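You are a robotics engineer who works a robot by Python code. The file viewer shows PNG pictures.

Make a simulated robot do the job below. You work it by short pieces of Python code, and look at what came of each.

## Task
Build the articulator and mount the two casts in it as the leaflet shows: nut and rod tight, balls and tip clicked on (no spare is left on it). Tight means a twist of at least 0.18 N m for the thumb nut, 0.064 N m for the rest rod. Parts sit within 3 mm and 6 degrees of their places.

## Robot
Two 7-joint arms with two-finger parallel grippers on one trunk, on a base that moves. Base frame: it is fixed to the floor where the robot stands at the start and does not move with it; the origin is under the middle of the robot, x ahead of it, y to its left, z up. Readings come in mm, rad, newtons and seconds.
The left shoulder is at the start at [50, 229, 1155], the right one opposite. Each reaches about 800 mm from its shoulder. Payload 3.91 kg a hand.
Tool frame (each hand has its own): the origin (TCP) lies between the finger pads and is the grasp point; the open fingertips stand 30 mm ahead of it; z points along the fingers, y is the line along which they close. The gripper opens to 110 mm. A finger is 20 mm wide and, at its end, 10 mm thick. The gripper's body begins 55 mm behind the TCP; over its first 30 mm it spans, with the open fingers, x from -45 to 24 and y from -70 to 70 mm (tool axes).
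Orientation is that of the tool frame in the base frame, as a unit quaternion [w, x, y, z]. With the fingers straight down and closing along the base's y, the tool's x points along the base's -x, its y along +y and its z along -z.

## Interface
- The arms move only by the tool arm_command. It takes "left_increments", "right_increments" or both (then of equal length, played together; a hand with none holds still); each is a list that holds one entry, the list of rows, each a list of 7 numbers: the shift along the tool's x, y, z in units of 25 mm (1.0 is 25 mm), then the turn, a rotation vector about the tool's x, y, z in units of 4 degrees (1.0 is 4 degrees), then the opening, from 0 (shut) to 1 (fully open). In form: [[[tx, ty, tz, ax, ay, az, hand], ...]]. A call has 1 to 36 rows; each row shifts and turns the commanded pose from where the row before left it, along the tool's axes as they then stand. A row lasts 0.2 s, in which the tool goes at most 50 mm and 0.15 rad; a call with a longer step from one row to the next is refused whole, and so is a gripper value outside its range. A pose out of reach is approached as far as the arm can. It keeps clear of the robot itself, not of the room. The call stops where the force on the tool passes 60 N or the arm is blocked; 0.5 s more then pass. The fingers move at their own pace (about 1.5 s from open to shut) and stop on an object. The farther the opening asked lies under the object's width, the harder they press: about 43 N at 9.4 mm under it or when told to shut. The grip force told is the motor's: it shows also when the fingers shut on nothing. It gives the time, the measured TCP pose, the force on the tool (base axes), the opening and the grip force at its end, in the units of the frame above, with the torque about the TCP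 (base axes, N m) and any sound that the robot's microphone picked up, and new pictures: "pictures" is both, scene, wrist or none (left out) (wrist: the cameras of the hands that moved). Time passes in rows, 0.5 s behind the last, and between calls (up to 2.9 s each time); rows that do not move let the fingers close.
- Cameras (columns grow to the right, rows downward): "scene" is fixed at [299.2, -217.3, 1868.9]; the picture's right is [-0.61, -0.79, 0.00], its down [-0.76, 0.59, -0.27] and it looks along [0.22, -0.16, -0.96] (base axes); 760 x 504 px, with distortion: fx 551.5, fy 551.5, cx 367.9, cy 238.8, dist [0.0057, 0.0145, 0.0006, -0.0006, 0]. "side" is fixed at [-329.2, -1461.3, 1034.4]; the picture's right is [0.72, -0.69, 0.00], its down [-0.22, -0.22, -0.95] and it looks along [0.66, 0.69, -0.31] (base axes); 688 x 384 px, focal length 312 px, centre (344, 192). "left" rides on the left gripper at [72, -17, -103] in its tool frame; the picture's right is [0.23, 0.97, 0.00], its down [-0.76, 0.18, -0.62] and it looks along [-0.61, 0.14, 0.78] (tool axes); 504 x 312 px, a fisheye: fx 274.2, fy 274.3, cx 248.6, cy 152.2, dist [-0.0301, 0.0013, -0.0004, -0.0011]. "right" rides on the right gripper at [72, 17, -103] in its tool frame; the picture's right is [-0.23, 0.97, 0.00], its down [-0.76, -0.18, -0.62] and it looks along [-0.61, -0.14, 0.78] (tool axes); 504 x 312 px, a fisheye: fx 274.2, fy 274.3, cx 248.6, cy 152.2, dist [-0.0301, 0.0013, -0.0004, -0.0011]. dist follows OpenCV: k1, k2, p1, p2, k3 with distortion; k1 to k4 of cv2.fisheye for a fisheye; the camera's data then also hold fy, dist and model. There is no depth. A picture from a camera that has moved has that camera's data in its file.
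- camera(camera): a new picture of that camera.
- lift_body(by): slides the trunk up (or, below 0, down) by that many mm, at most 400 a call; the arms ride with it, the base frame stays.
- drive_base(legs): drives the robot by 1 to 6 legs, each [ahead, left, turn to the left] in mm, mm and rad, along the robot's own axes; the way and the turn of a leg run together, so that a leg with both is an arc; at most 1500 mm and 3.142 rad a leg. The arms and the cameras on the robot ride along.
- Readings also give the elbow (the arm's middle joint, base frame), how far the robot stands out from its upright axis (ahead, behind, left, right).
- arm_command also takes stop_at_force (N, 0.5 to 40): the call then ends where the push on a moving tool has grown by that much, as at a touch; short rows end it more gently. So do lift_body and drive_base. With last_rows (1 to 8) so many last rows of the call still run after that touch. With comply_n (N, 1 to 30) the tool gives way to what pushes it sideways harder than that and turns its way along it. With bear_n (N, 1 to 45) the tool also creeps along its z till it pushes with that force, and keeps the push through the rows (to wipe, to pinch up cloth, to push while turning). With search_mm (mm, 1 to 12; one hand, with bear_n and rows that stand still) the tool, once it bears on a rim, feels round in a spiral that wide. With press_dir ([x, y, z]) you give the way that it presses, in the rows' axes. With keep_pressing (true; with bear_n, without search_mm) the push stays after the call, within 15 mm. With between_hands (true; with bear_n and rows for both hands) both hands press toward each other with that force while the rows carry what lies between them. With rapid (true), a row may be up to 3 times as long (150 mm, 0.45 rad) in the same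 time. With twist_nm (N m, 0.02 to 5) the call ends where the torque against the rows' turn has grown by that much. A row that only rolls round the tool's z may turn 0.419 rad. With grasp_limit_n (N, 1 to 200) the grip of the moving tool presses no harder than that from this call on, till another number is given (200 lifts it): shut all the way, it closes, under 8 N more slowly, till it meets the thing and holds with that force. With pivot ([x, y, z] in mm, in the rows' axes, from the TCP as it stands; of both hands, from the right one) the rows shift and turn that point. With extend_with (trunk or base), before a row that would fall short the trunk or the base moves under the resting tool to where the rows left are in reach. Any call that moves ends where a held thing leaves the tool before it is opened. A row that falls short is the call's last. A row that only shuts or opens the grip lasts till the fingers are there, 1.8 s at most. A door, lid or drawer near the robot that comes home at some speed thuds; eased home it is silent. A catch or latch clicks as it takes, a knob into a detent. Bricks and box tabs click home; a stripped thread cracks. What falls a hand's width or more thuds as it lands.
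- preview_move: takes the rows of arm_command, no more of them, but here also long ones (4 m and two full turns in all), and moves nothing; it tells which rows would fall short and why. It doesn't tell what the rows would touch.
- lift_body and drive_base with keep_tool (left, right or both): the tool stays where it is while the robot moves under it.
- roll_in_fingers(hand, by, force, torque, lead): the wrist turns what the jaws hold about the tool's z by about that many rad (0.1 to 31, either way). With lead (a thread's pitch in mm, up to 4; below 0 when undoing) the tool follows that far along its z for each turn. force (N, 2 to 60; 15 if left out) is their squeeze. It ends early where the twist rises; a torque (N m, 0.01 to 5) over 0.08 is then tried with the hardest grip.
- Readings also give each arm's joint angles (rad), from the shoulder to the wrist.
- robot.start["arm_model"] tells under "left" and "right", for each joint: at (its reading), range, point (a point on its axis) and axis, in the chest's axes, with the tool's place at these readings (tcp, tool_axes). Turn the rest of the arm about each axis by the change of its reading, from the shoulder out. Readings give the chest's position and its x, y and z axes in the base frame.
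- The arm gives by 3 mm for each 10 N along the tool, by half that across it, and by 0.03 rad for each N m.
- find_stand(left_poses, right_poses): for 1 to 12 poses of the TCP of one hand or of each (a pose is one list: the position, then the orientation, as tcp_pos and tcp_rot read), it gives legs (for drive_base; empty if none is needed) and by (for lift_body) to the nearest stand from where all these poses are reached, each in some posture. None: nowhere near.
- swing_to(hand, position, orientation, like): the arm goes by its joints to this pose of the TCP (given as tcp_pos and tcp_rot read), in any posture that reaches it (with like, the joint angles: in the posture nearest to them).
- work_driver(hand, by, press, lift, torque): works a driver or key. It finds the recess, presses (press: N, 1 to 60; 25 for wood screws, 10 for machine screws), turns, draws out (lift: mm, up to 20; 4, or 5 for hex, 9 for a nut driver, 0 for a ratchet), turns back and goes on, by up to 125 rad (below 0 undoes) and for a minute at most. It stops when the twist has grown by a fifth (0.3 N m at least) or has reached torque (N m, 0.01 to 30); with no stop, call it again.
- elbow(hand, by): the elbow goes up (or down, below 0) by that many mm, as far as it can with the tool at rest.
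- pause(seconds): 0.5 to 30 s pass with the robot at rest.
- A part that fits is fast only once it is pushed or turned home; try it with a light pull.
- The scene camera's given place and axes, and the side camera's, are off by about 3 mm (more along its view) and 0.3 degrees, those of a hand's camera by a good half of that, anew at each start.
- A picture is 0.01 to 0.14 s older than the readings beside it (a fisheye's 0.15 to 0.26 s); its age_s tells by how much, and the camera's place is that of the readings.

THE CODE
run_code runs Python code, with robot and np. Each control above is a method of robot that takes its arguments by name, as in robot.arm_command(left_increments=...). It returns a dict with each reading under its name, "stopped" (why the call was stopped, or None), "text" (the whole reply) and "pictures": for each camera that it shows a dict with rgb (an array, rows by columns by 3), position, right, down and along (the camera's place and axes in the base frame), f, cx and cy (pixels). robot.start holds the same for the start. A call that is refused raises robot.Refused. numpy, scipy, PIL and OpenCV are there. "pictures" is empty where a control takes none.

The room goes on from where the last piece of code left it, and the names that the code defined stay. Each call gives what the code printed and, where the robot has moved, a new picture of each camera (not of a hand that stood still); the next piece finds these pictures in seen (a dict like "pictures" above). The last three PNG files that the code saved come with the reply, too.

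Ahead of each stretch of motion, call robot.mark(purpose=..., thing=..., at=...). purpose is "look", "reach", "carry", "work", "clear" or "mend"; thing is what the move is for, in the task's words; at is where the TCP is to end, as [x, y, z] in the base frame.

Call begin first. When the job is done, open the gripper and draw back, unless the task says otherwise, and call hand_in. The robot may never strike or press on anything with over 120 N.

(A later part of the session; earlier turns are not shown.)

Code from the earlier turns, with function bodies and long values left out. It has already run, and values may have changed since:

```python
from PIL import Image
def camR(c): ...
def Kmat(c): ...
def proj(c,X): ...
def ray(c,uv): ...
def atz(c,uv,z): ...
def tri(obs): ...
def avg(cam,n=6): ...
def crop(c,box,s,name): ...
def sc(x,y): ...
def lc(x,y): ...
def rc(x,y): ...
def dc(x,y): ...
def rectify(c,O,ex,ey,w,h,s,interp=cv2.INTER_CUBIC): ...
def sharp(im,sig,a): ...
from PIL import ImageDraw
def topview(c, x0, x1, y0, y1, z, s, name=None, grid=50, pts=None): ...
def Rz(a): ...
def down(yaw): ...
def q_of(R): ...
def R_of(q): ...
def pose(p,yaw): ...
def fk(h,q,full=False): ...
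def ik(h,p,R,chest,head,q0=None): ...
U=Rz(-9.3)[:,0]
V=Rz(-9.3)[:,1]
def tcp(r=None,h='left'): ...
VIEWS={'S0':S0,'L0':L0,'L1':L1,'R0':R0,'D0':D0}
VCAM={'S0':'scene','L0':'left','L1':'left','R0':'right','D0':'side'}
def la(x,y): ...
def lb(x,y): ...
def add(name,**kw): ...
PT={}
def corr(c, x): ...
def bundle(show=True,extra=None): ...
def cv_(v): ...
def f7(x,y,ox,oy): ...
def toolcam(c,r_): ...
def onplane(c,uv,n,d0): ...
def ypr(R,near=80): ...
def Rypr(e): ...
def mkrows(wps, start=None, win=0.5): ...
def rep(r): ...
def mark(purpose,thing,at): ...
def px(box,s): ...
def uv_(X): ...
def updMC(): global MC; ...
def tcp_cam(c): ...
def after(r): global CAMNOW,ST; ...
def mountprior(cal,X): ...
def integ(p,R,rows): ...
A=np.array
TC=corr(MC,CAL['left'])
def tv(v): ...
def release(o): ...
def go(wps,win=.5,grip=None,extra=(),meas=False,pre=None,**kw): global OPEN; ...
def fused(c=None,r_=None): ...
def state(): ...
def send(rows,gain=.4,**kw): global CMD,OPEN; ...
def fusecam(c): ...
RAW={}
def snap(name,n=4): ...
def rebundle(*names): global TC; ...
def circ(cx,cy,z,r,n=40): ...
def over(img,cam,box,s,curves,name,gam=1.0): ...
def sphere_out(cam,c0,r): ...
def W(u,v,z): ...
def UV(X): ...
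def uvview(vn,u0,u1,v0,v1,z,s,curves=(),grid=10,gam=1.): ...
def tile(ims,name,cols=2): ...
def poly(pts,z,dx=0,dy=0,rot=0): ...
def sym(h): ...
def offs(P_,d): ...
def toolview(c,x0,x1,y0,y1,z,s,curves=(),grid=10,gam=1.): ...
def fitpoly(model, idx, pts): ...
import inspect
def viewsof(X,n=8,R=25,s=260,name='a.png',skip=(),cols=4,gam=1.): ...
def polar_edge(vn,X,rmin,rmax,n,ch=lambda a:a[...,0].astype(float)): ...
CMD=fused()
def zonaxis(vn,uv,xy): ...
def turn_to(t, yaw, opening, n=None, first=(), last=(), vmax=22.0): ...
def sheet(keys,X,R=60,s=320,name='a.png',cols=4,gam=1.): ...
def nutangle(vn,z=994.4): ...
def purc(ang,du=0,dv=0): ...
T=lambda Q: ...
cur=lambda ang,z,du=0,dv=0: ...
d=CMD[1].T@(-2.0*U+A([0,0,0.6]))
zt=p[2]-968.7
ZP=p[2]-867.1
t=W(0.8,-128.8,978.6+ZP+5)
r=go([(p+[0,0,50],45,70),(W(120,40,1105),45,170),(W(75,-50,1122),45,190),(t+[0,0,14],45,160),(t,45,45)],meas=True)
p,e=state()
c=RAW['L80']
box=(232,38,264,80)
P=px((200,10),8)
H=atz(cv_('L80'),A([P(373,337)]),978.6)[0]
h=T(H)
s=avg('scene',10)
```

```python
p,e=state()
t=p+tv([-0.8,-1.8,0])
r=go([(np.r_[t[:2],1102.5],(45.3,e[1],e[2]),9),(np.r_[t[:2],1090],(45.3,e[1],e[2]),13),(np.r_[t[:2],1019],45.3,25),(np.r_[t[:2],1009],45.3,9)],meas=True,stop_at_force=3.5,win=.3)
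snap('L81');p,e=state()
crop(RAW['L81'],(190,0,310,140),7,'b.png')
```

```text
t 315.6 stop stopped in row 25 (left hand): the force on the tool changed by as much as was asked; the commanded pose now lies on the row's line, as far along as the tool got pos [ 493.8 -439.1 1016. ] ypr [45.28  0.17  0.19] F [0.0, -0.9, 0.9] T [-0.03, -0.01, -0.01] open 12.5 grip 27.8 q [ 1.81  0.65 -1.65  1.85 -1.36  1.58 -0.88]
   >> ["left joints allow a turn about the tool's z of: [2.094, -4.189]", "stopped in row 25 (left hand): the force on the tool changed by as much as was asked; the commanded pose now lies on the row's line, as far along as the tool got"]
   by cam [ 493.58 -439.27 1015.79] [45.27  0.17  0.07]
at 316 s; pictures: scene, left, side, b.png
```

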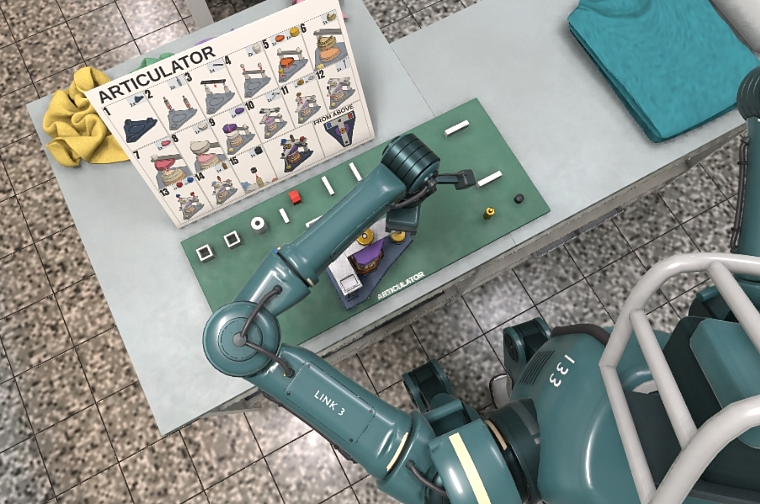

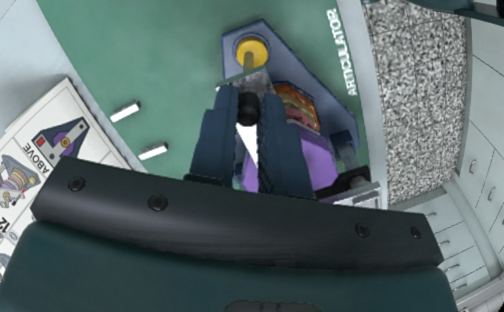

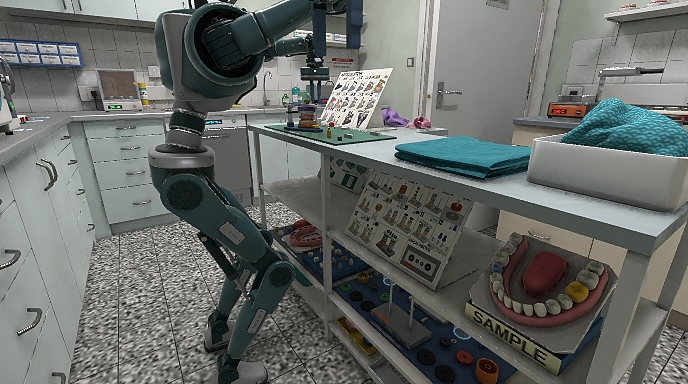

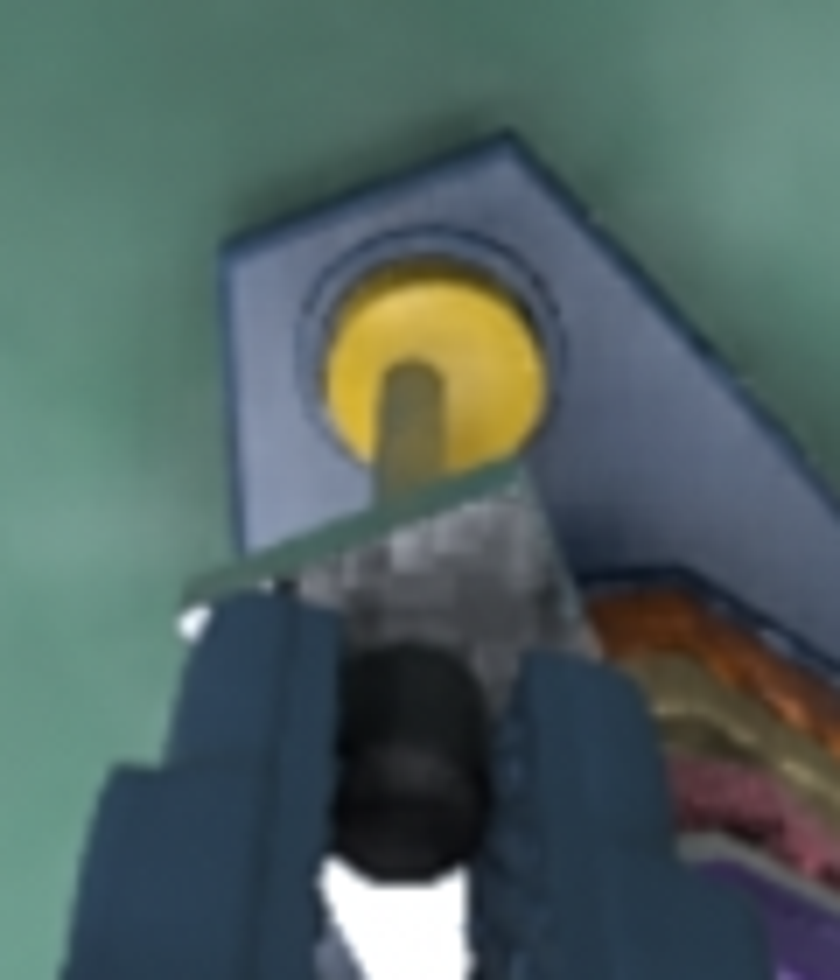

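```python
P=px((190,0),7);c=cv_('L81')
print('base front',UV(atz(c,A([P(230,254),P(508,137)]),881.6)).round(1))
print('table',UV(atz(c,A([P(437,378),P(327,380),P(547,376)]),896)).round(1))
print('pin tip',UV(atz(c,A([P(411,388)]),896)).round(1))
print('arm front',UV(atz(c,A([P(181,620),P(521,477)]),978.6)).round(1))
p,e=state();print('tcp',UV(p).round(1))
tile([uvview('L81',-30,30,-160,-100,881.6,9,grid=10),uvview('L81',-30,30,-160,-100,896,9,grid=10),uvview('L81',-30,30,-160,-100,978.6,9,grid=10)],'a.png',3)
tile([uvview('L80',-80,80,-160,30,881.6,4,grid=20),uvview('L80',-80,80,-160,30,978.6,4,grid=20)],'b.png',2)
```

```text
base front [[  17.6 -149.4  881.6]
 [ -20.  -150.4  881.6]]
table [[  -1.4 -128.   896. ]
 [  10.9 -132.9  896. ]
 [ -13.7 -123.4  896. ]]
pin tip [[   2. -128.  896.]]
arm front [[  16.2 -142.2  978.6]
 [ -13.5 -143.3  978.6]]
tcp [[   2.1 -128.9 1015.8]]
at 316 s; pictures: a.png, b.png
```

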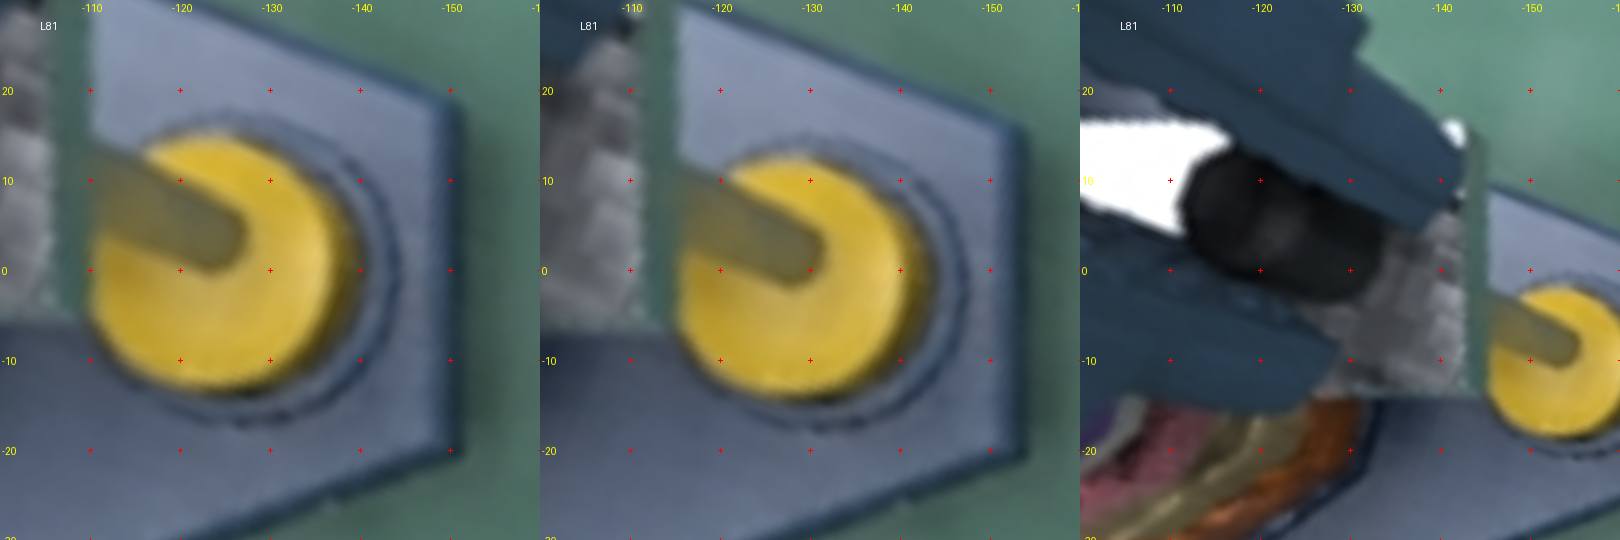

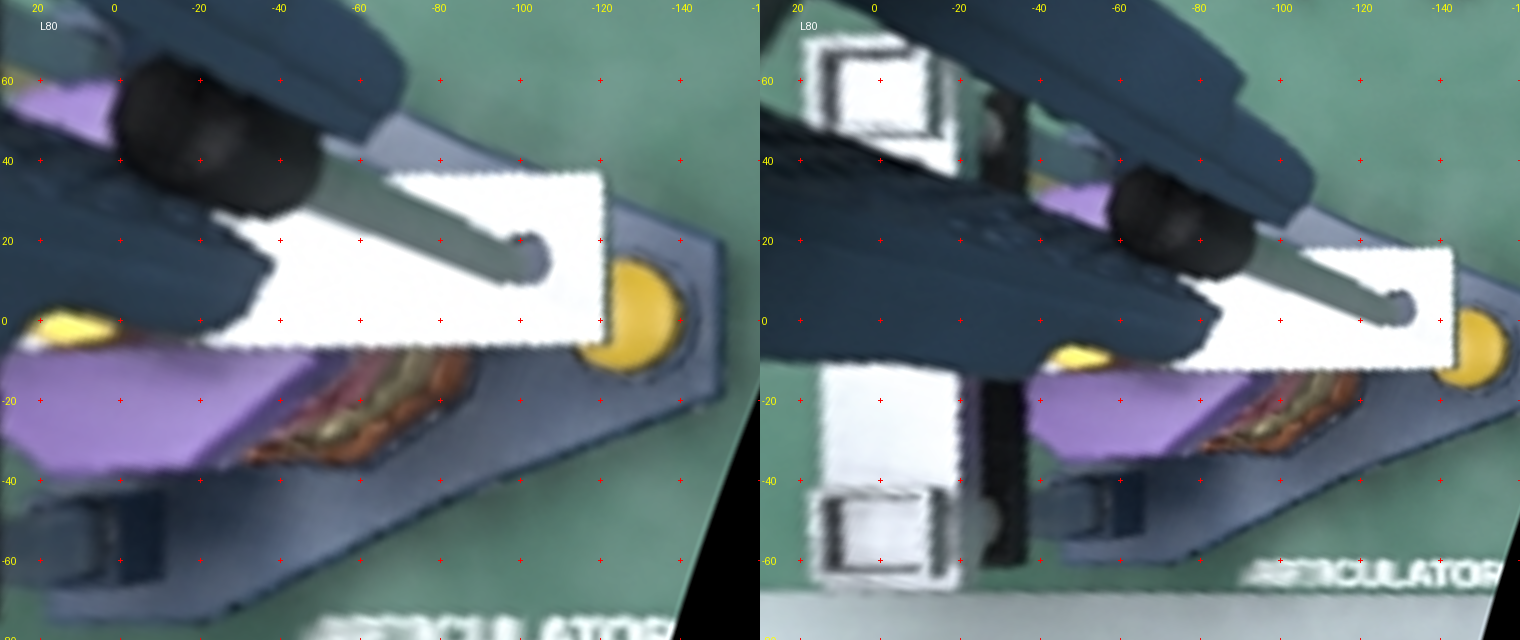

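```python
p,e=state()
t=p-3.3*U+0.6*V
r=go([(p+[0,0,1.3],45.3,6),(t+[0,0,1.3],45.3,6),(t-[0,0,0.3],45.3,6)],meas=True,stop_at_force=4,win=.3)
snap('L82');p,e=state();print(UV(p))
tile([uvview('L82',-30,30,-160,-100,881.6,9,grid=10),uvview('L82',-30,30,-160,-100,896,9,grid=10),uvview('L82',-30,30,-160,-100,978.6,9,grid=10)],'a.png',3)
```

```text
t 317.1 stop None pos [ 490.9 -439.4 1015.7] ypr [45.28  0.17  0.19] F [0.1, -0.7, -0.9] T [-0.01, 0.02, -0.01] open 12.5 grip 27.4 q [ 1.82  0.65 -1.65  1.86 -1.36  1.58 -0.88]
   >> ["left joints allow a turn about the tool's z of: [2.094, -4.189]"]
   by cam [ 490.47 -439.04 1016.6 ] [45.33  0.17  0.17]
   meas-cmd [ 0.05 -0.89  1.11] [0.03 0.17 0.17]
[[-9.62554847e-01 -1.29192624e+02  1.01660434e+03]]
at 317 s; pictures: scene, side, a.png
```

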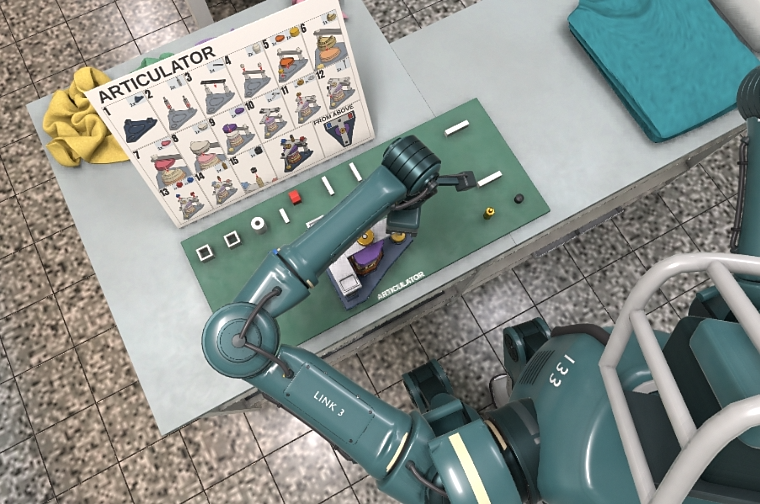

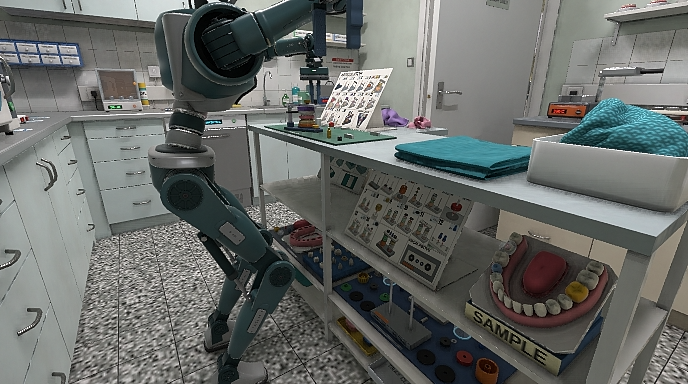

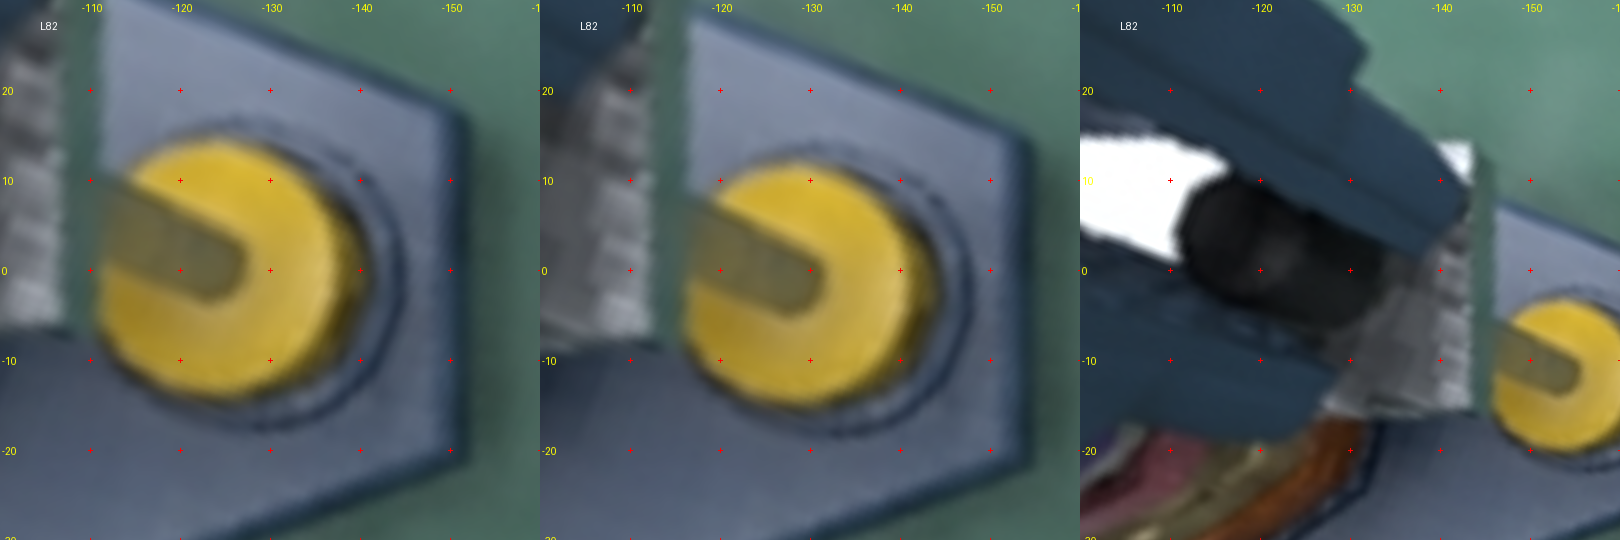

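```python
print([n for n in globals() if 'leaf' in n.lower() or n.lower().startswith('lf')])
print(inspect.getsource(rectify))
UPL=np.cos(np.radians(60))*U+A([0,0,np.sin(np.radians(60))])
def lpt(v,t): return W(199,v,867)+t*UPL
def leaf(k,v1,v0,t0,t1,s):
    c=cv_(k);im=Image.fromarray(rectify(c,lpt(v1,t1),-V,-UPL,v1-v0,t1-t0,s));ImageDraw.Draw(im).text((3,3),k,fill=(255,0,255));return im
def best(X,n=8):
    L=[]
    for k in VIEWS:
        c=cv_(k);d=X-c['position']
        if d@c['along']<=0: continue
        uv=proj(c,X[None])[0];h,w=c['rgb'].shape[:2]
        if not(10<uv[0]<w-10 and 10<uv[1]<h-10): continue
        if VCAM[k] in('left','right'):
            x,y=uv
            if y>155+(x-60)*.15 and 25<x<470: continue
        a=proj(c,A([X+V,X+UPL]))-uv
        L.append((-abs(np.linalg.det(a))**.5,k))
    L.sort();return [(k,round(-a,2)) for a,k in L[:n]]
leaf('S0',230,-220,-10,300,3).save('a.png')
for v in (160,100,30,-40,-110): print(v,best(lpt(v,45)))
```

```text
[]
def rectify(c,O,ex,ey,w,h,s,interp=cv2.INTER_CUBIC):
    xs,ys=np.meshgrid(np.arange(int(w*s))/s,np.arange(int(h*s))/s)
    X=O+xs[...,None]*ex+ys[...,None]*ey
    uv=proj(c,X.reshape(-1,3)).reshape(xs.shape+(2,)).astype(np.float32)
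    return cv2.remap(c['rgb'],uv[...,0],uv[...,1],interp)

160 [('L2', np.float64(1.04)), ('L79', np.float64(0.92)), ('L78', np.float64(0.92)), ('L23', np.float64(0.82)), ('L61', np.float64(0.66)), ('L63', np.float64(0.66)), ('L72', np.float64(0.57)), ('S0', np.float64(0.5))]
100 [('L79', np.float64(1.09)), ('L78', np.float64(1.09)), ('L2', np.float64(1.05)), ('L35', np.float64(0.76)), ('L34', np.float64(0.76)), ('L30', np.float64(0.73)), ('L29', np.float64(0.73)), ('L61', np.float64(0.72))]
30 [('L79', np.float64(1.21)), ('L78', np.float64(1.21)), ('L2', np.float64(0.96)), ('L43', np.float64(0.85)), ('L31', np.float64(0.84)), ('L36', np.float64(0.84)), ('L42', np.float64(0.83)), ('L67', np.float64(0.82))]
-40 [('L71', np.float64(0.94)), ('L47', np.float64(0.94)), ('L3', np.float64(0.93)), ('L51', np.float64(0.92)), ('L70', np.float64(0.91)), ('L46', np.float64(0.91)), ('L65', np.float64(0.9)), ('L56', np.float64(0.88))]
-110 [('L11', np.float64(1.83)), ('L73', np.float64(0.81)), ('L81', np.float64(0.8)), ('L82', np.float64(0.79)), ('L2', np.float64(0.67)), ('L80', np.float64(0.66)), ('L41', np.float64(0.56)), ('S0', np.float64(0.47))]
at 317 s; pictures: a.png
```

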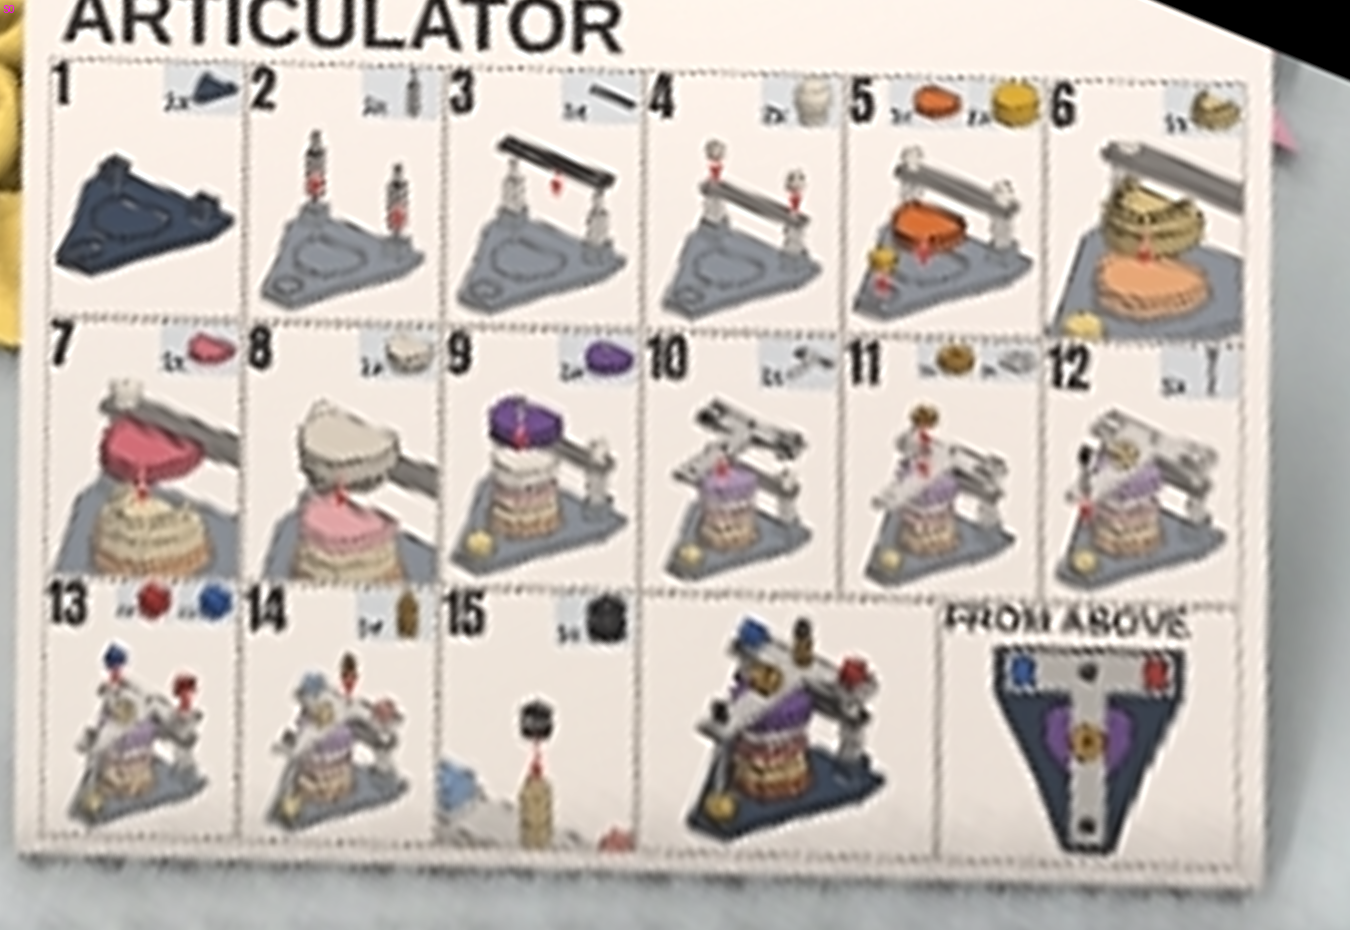

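```python
tile([leaf('L2',220,80,30,115,6),leaf('L79',160,20,10,95,6),leaf('L2',25,-115,20,105,6),leaf('L71',25,-115,20,105,6)],'a.png',2)
viewsof(PT['redTop']-[0,0,10],n=20,R=22,s=260,name='b.png',cols=5,gam=.8)
viewsof(PT['blueTop']-[0,0,10],n=20,R=22,s=260,name='c.png',cols=5,gam=.8)
```

```text
at 317 s; pictures: a.png, b.png, c.png
```

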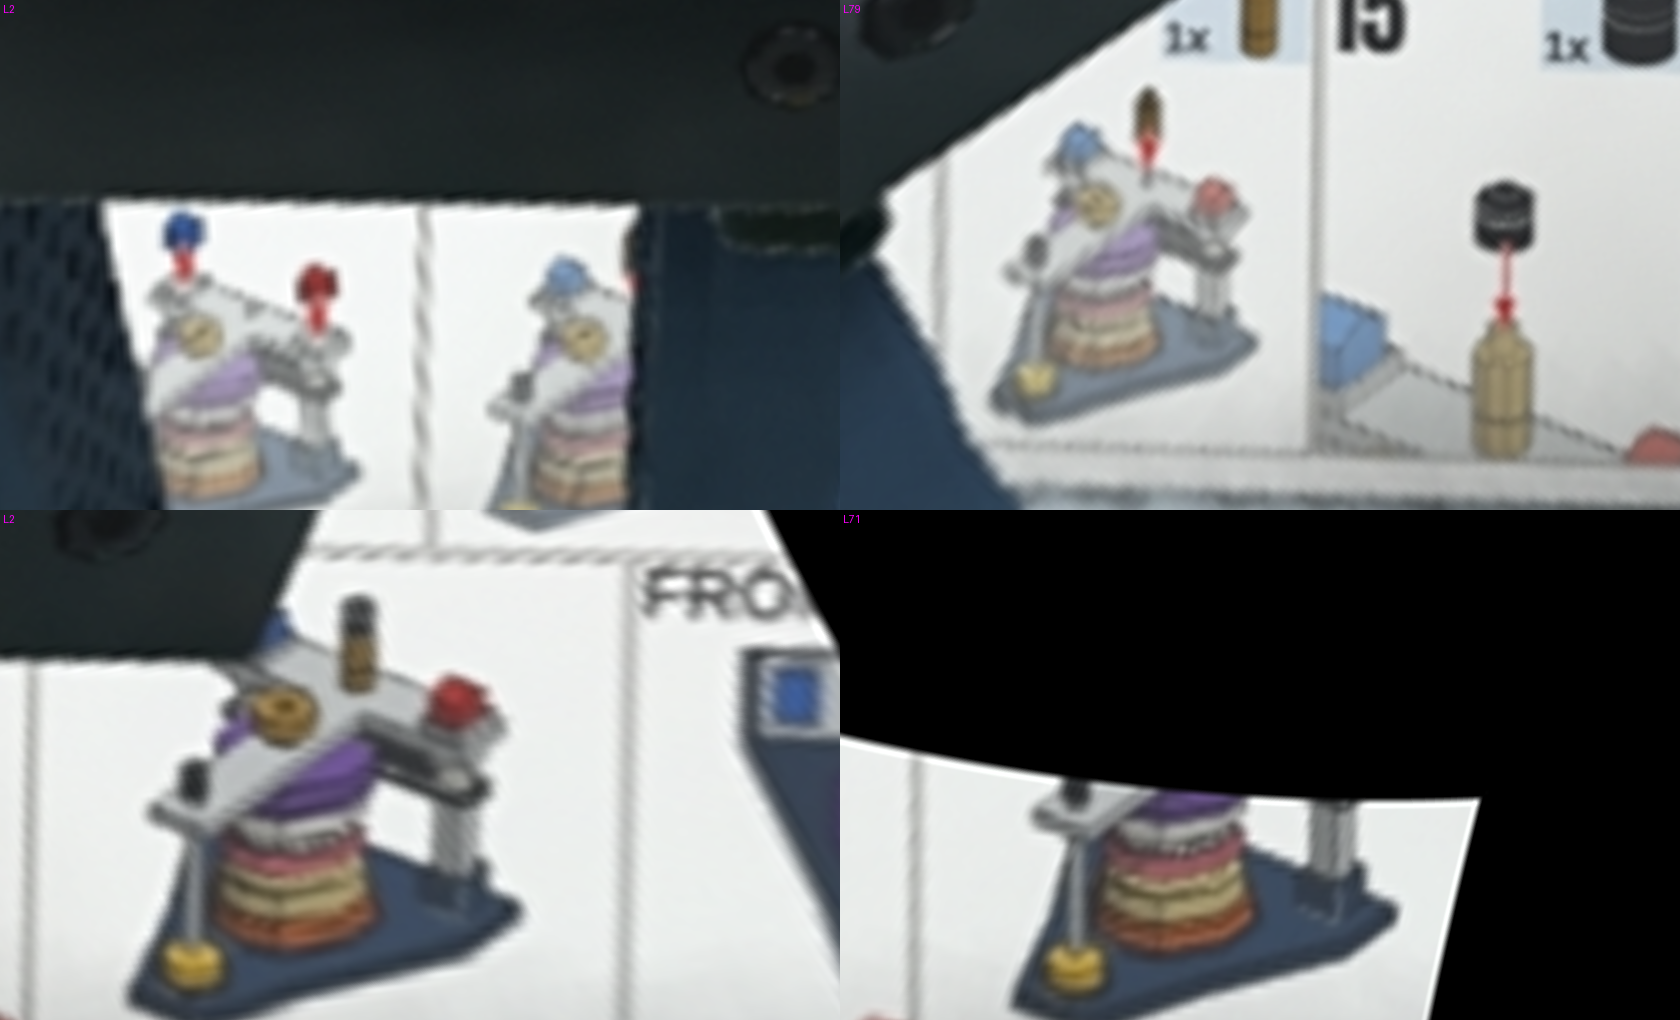

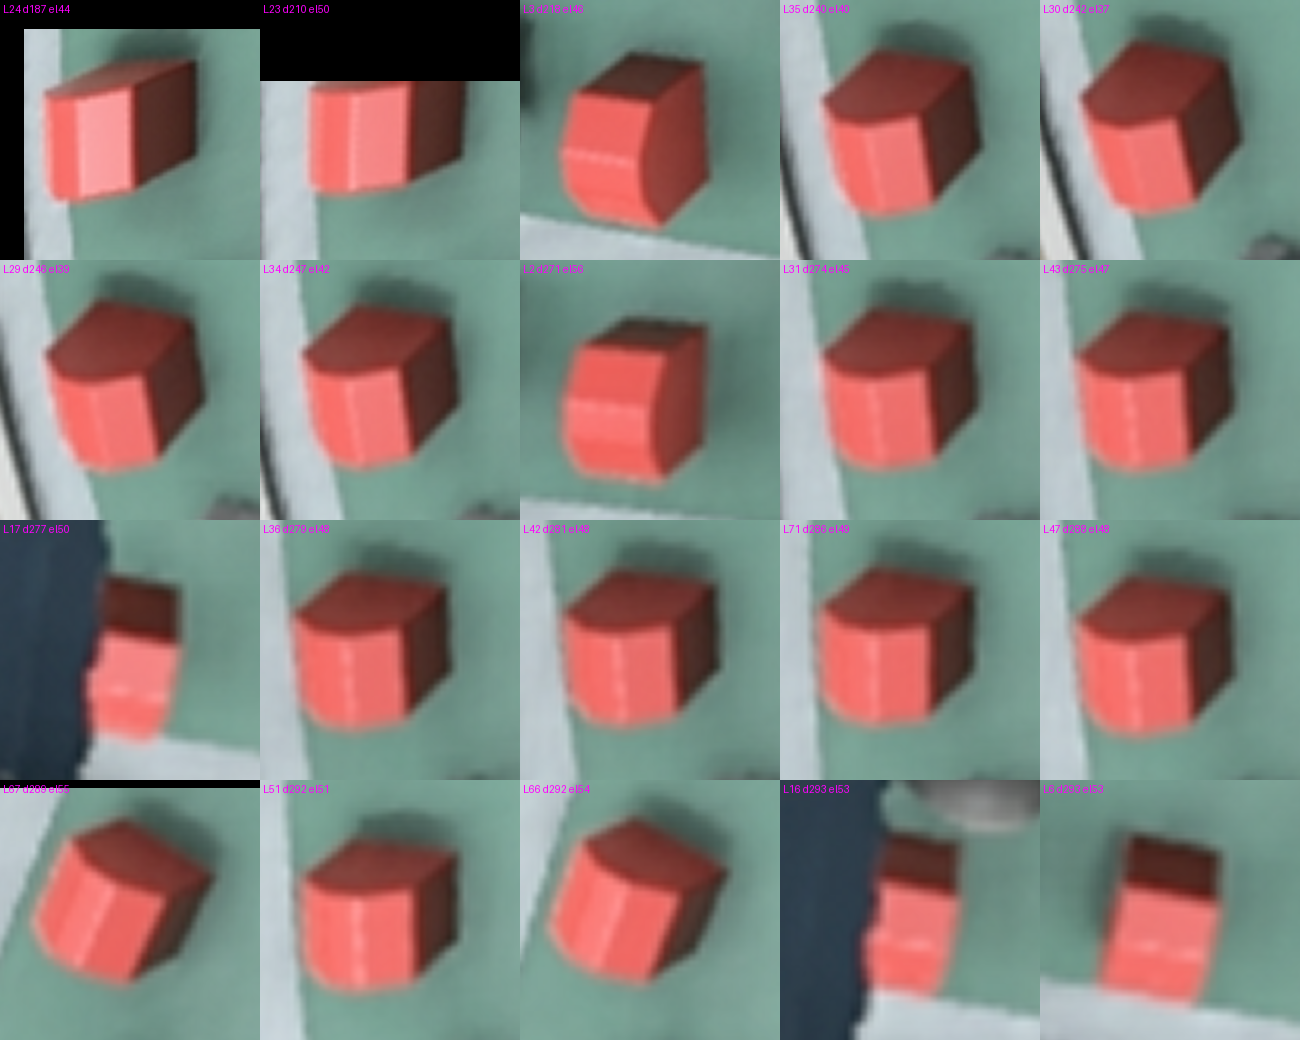

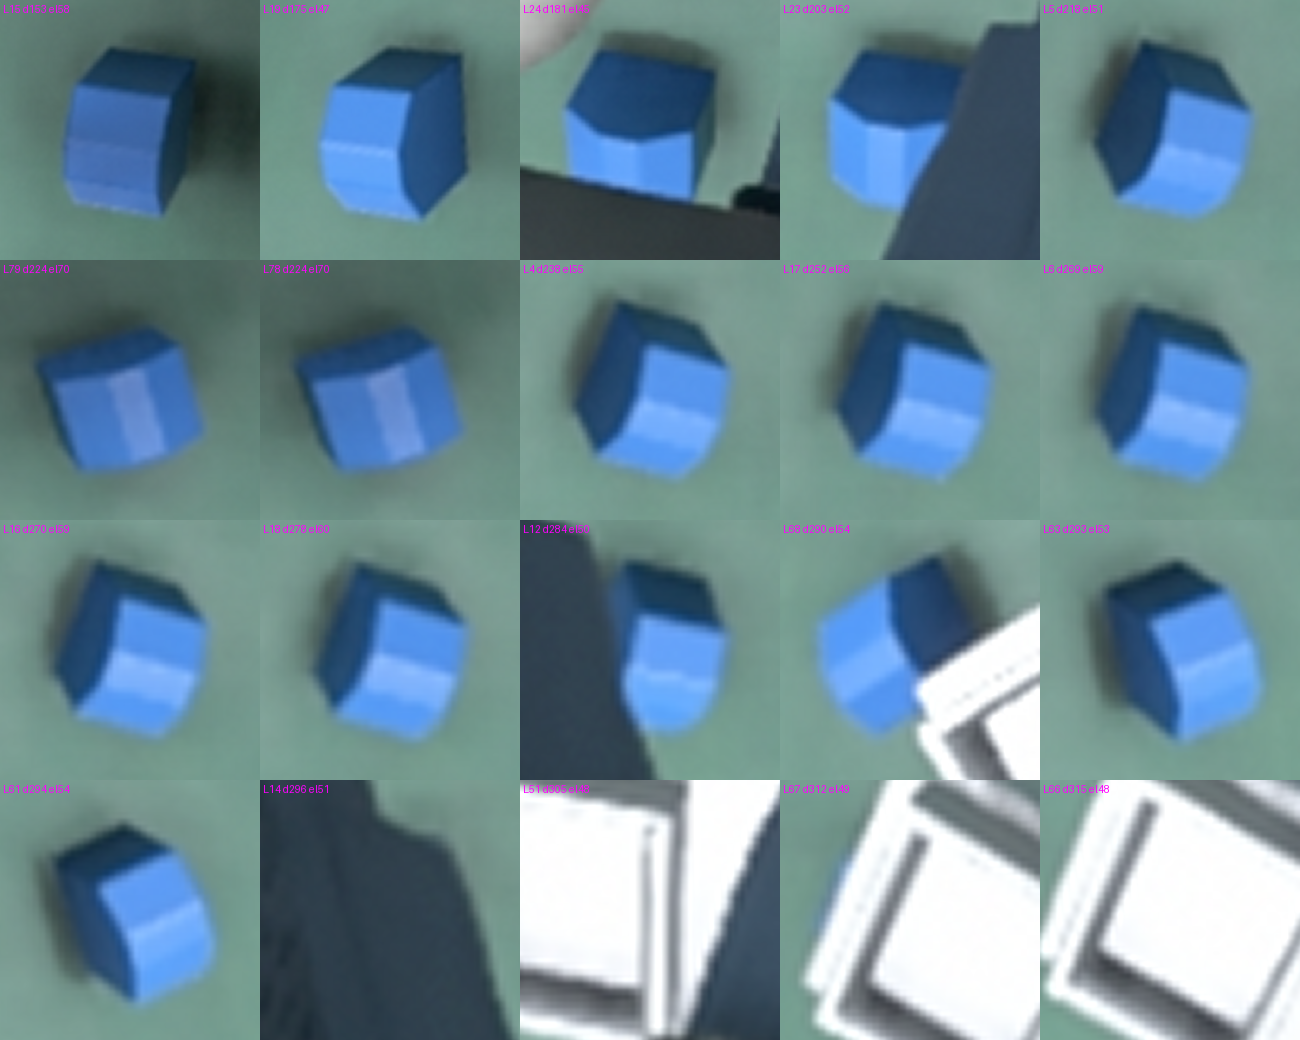

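```python
TP={}
def big(keys,X,name,R=22,s=480,cols=3,gam=.75,tag=''):
    ims=[]
    for i,k in enumerate(keys):
        c=cv_(k);dd=X-c['position'];d=np.linalg.norm(dd);uv=proj(c,X[None])[0];r_=R*274/d
        im=Image.fromarray((255*(VIEWS[k]['rgb']/255.)**gam).astype(np.uint8)).transform((s,s),Image.EXTENT,(uv[0]+.5-r_,uv[1]+.5-r_,uv[0]+.5+r_,uv[1]+.5+r_),Image.BICUBIC)
        ImageDraw.Draw(im).text((3,3),k,fill=(255,0,255));ims.append(im)
        TP[tag,k]=(lambda uv,r_,ox,oy:(lambda x,y:uv+(A([x-ox+.5,y-oy+.5])/s-.5)*2*r_))(uv,r_,(i%cols)*s,(i//cols)*s)
    tile(ims,name,cols)
big(['L24','L3','L35','L2','L30','L67'],PT['redTop']-[0,0,10],'a.png',tag='r')
big(['L15','L19','L24','L79','L5','L61'],PT['blueTop']-[0,0,10],'b.png',tag='b')
```

```text
at 317 s; pictures: a.png, b.png
```

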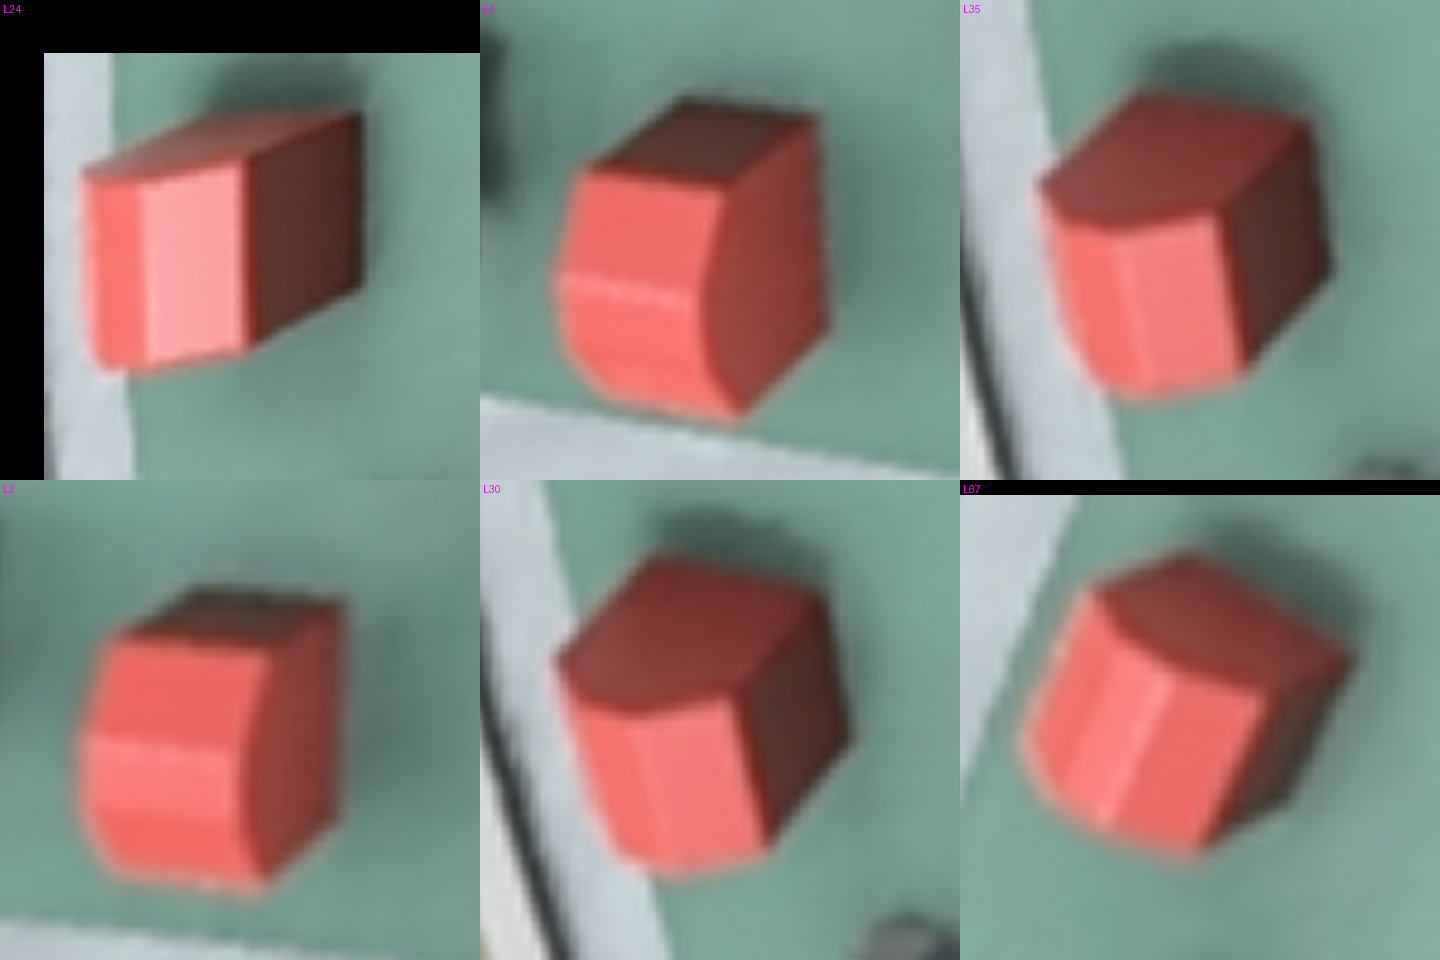

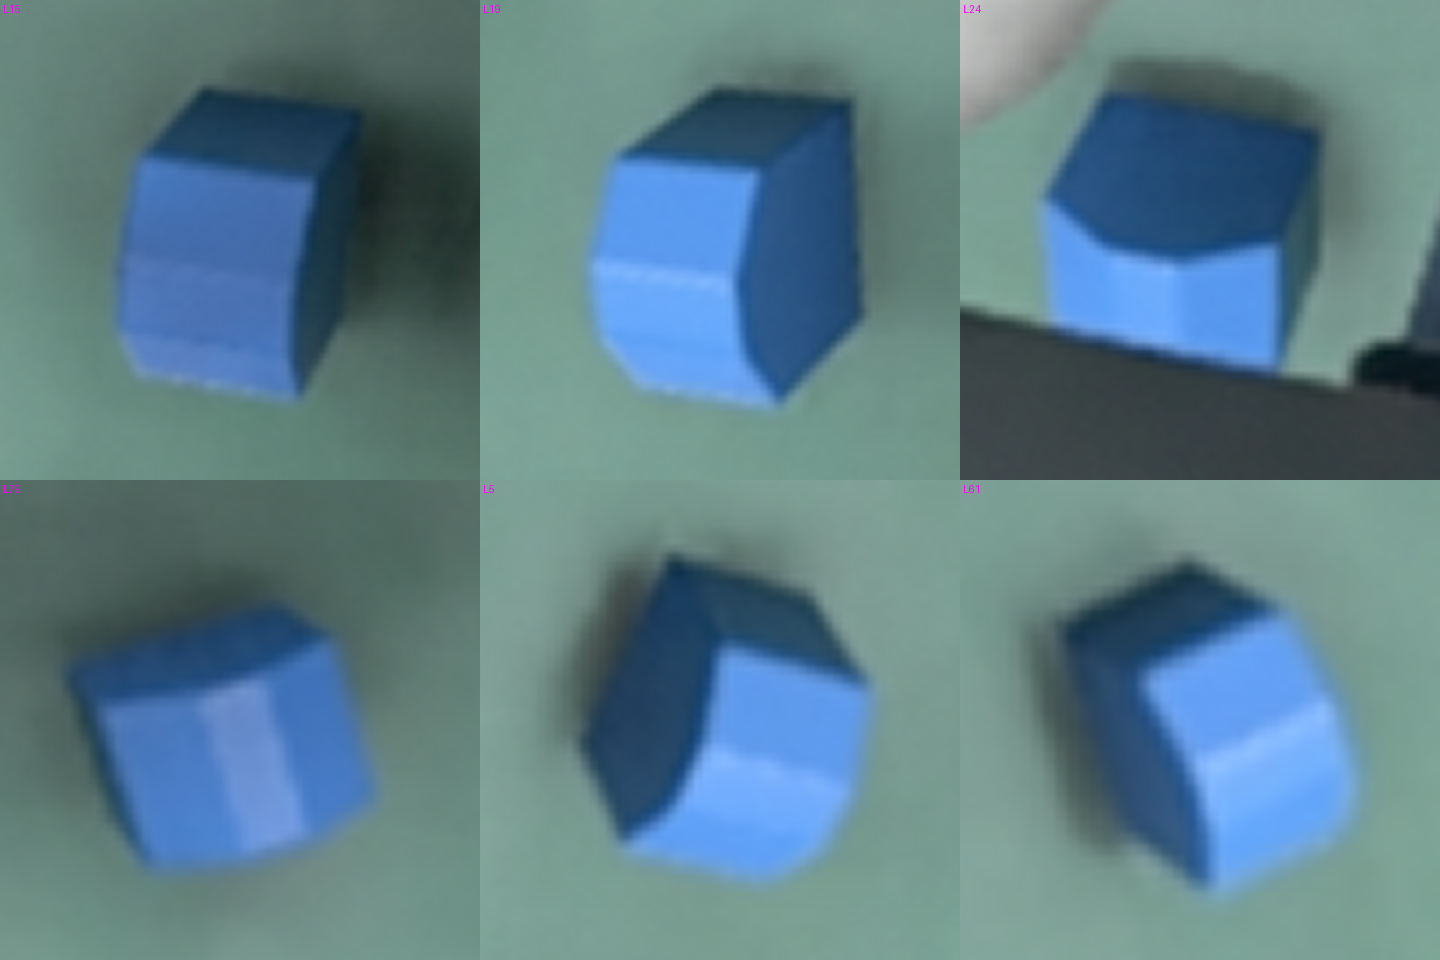

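```python
from scipy.optimize import least_squares
def ipt(q,name):
    u0,v0,yaw,L,Wd,z0,ha,hb,sa,sb,ta,tb=q
    end,side,lev=name
    s_={'a':-1,'b':1}[end];w={'L':1,'R':-1}[side]*Wd/2
    if lev=='B': x,z=s_*L/2,z0
    elif lev=='S': x,z=s_*L/2,z0+(ha if end=='a' else hb)
    else: x,z=(sa if end=='a' else sb),z0+(ta if end=='a' else tb)
    a=np.radians(yaw);return W(u0+x*np.cos(a)-w*np.sin(a),v0+x*np.sin(a)+w*np.cos(a),z)
OB={'b':{'L15':dict(aLB=(205,88),aRB=(362,110),aLS=(142,155),aRS=(315,180),aLT=(122,258),aRT=(297,272),bLT=(119,327),bRT=(291,345),bLS=(139,378),bRS=(299,400)),
'L19':dict(aLB=(718,88),aRB=(853,100),aLS=(618,155),aRS=(762,168),aLT=(591,265),aRT=(735,278),bLT=(600,340),bRT=(745,352),bLS=(637,388),bRS=(778,405),bRB=(865,316)),
'L24':dict(bRB=(1108,93),aRB=(1322,131),bRS=(1046,199),bRT=(1108,252),aRT=(1175,264),aRS=(1281,240)),
'L79':dict(bRB=(66,666),aRB=(272,600),aRS=(333,638),aRT=(268,680),bRT=(203,697),bRS=(104,708),bLS=(150,870),bLT=(245,855),aLT=(305,835),aLS=(378,800)),
'L5':dict(aLB=(670,553),aRB=(808,593),aLS=(720,641),aRS=(872,684),bLB=(581,743),bLS=(622,847),bRS=(768,884))},
'r':{'L24':dict(aRB=(363,110),aLB=(364,287),aRS=(245,157),aLS=(248,351),aRT=(141,181),aLT=(148,368),bRS=(82,174)),
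'L3':dict(aLB=(686,95),aRB=(820,115),aLS=(582,167),aRS=(726,188),aLT=(554,281),aRT=(697,303),bRB=(832,327),bRS=(742,423),bLS=(607,401)),
'L35':dict(bRB=(1143,92),aRB=(1311,120),aLB=(1334,274),bRS=(1037,184),aRS=(1217,209),aLS=(1247,376),aRT=(1115,228),aLT=(1150,400)),
'L2':dict(aLB=(203,584),aRB=(350,600),aLS=(113,635),aRS=(272,652),bRB=(340,818),bRS=(262,893),bLS=(110,876)),
'L30':dict(bRB=(658,553),aRB=(824,590),aLB=(855,741),bRS=(553,660),aRS=(733,692),aLS=(769,852),aRT=(632,714),aLT=(675,880)),
'L67':dict(bRB=(1190,551),aRB=(1356,655),bRS=(1088,588),aRS=(1268,693),aLS=(1197,857),aLB=(1293,797),aRT=(1175,675),aLT=(1103,829),bLS=(1020,745))}}
INS={}
for tag,key in (('b','blueTop'),('r','redTop')):
    u,v,z=UV(PT[key])[0];ks=list(OB[tag])
    def res(x):
        o=[]
        for i,k in enumerate(ks):
            c=cv_(k);off=x[12+2*i:14+2*i]
            for n,xy in OB[tag][k].items(): o+=list(proj(c,ipt(x[:12],n)[None])[0]+off-TP[tag,k](*xy))
            o+=list(off*0.7)
        return A(o)
    f=least_squares(res,np.r_[u,v,0,23,16,867.5,16,16,-3,3,21,21,np.zeros(2*len(ks))])
    INS[tag]=f.x[:12];print(tag,dict(zip('u v yaw L W z0 ha hb sa sb ta tb'.split(),f.x[:12].round(2).tolist())),np.std(f.fun).round(2),f.x[12:].round(1))
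```

```text
b {'u': 75.09, 'v': 89.4, 'yaw': -0.15, 'L': 22.17, 'W': -9.67, 'z0': 862.92, 'ha': 18.06, 'hb': 18.96, 'sa': -3.72, 'sb': 2.92, 'ta': 23.26, 'tb': 23.74} 5.32 [-2.6  0.9 -2.8  1.2 -1.4 -8.5  1.5 -1.   2.8  1.5]
r {'u': 159.43, 'v': 3.7, 'yaw': -0.5, 'L': 22.69, 'W': 7.56, 'z0': 869.91, 'ha': 17.04, 'hb': 15.71, 'sa': -4.71, 'sb': -24241.14, 'ta': 22.87, 'tb': 27317.81} 4.98 [-0.6  1.6  3.7  0.7  0.5  0.5  3.3  0.3  0.4 -0.7 -0.6  0.5]
at 317 s; pictures: none, as the robot has not moved
```

```python
for tag,ks in (('b',['L15','L19','L5']),('r',['L3','L2'])):
    for k in ks: OB[tag][k]={n[0]+{'L':'R','R':'L'}[n[1]]+n[2]:v for n,v in OB[tag][k].items()}
for tag,key in (('b','blueTop'),('r','redTop')):
    u,v,z=UV(PT[key])[0];ks=list(OB[tag])
    def res(x):
        o=[]
        for i,k in enumerate(ks):
            c=cv_(k);off=x[12+2*i:14+2*i]
            for n,xy in OB[tag][k].items(): o+=list(proj(c,ipt(x[:12],n)[None])[0]+off-TP[tag,k](*xy))
            o+=list(off*0.7)
        return A(o+[.01*(x[9]-3),.01*(x[11]-21)])
    f=least_squares(res,np.r_[u,v,0,23,16,867.5,16,16,-3,3,21,21,np.zeros(2*len(ks))])
    INS[tag]=f.x[:12];print(tag,dict(zip('u v yaw L W z0 ha hb sa sb ta tb'.split(),f.x[:12].round(2).tolist())),np.std(f.fun).round(2),f.x[12:].round(1))
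tile([uvview('L63',35,75,-25,25,983,12,grid=10),uvview('L65',35,75,-25,25,983,12,grid=10),uvview('L77',-75,-35,-25,25,983,12,grid=10),uvview('L69',-75,-35,-25,25,983,12,grid=10)],'a.png',2)
```

```text
b {'u': 73.49, 'v': 89.71, 'yaw': 0.15, 'L': 21.55, 'W': 15.7, 'z0': 869.43, 'ha': 15.65, 'hb': 16.67, 'sa': -3.37, 'sb': 3.07, 'ta': 20.53, 'tb': 21.04} 0.41 [-1.  -0.5  0.3  0.  -0.8  0.2 -0.7  0.5  0.5 -0.3]
r {'u': 159.74, 'v': 5.59, 'yaw': -1.2, 'L': 21.25, 'W': 15.87, 'z0': 869.68, 'ha': 15.54, 'hb': 16.47, 'sa': -3.14, 'sb': 3.0, 'ta': 21.02, 'tb': 21.0} 0.28 [-0.8  0.2 -0.1 -0.2  0.4  0.4  0.1 -0.3  0.3 -0.5 -0.  -0.2]
at 317 s; pictures: a.png
```

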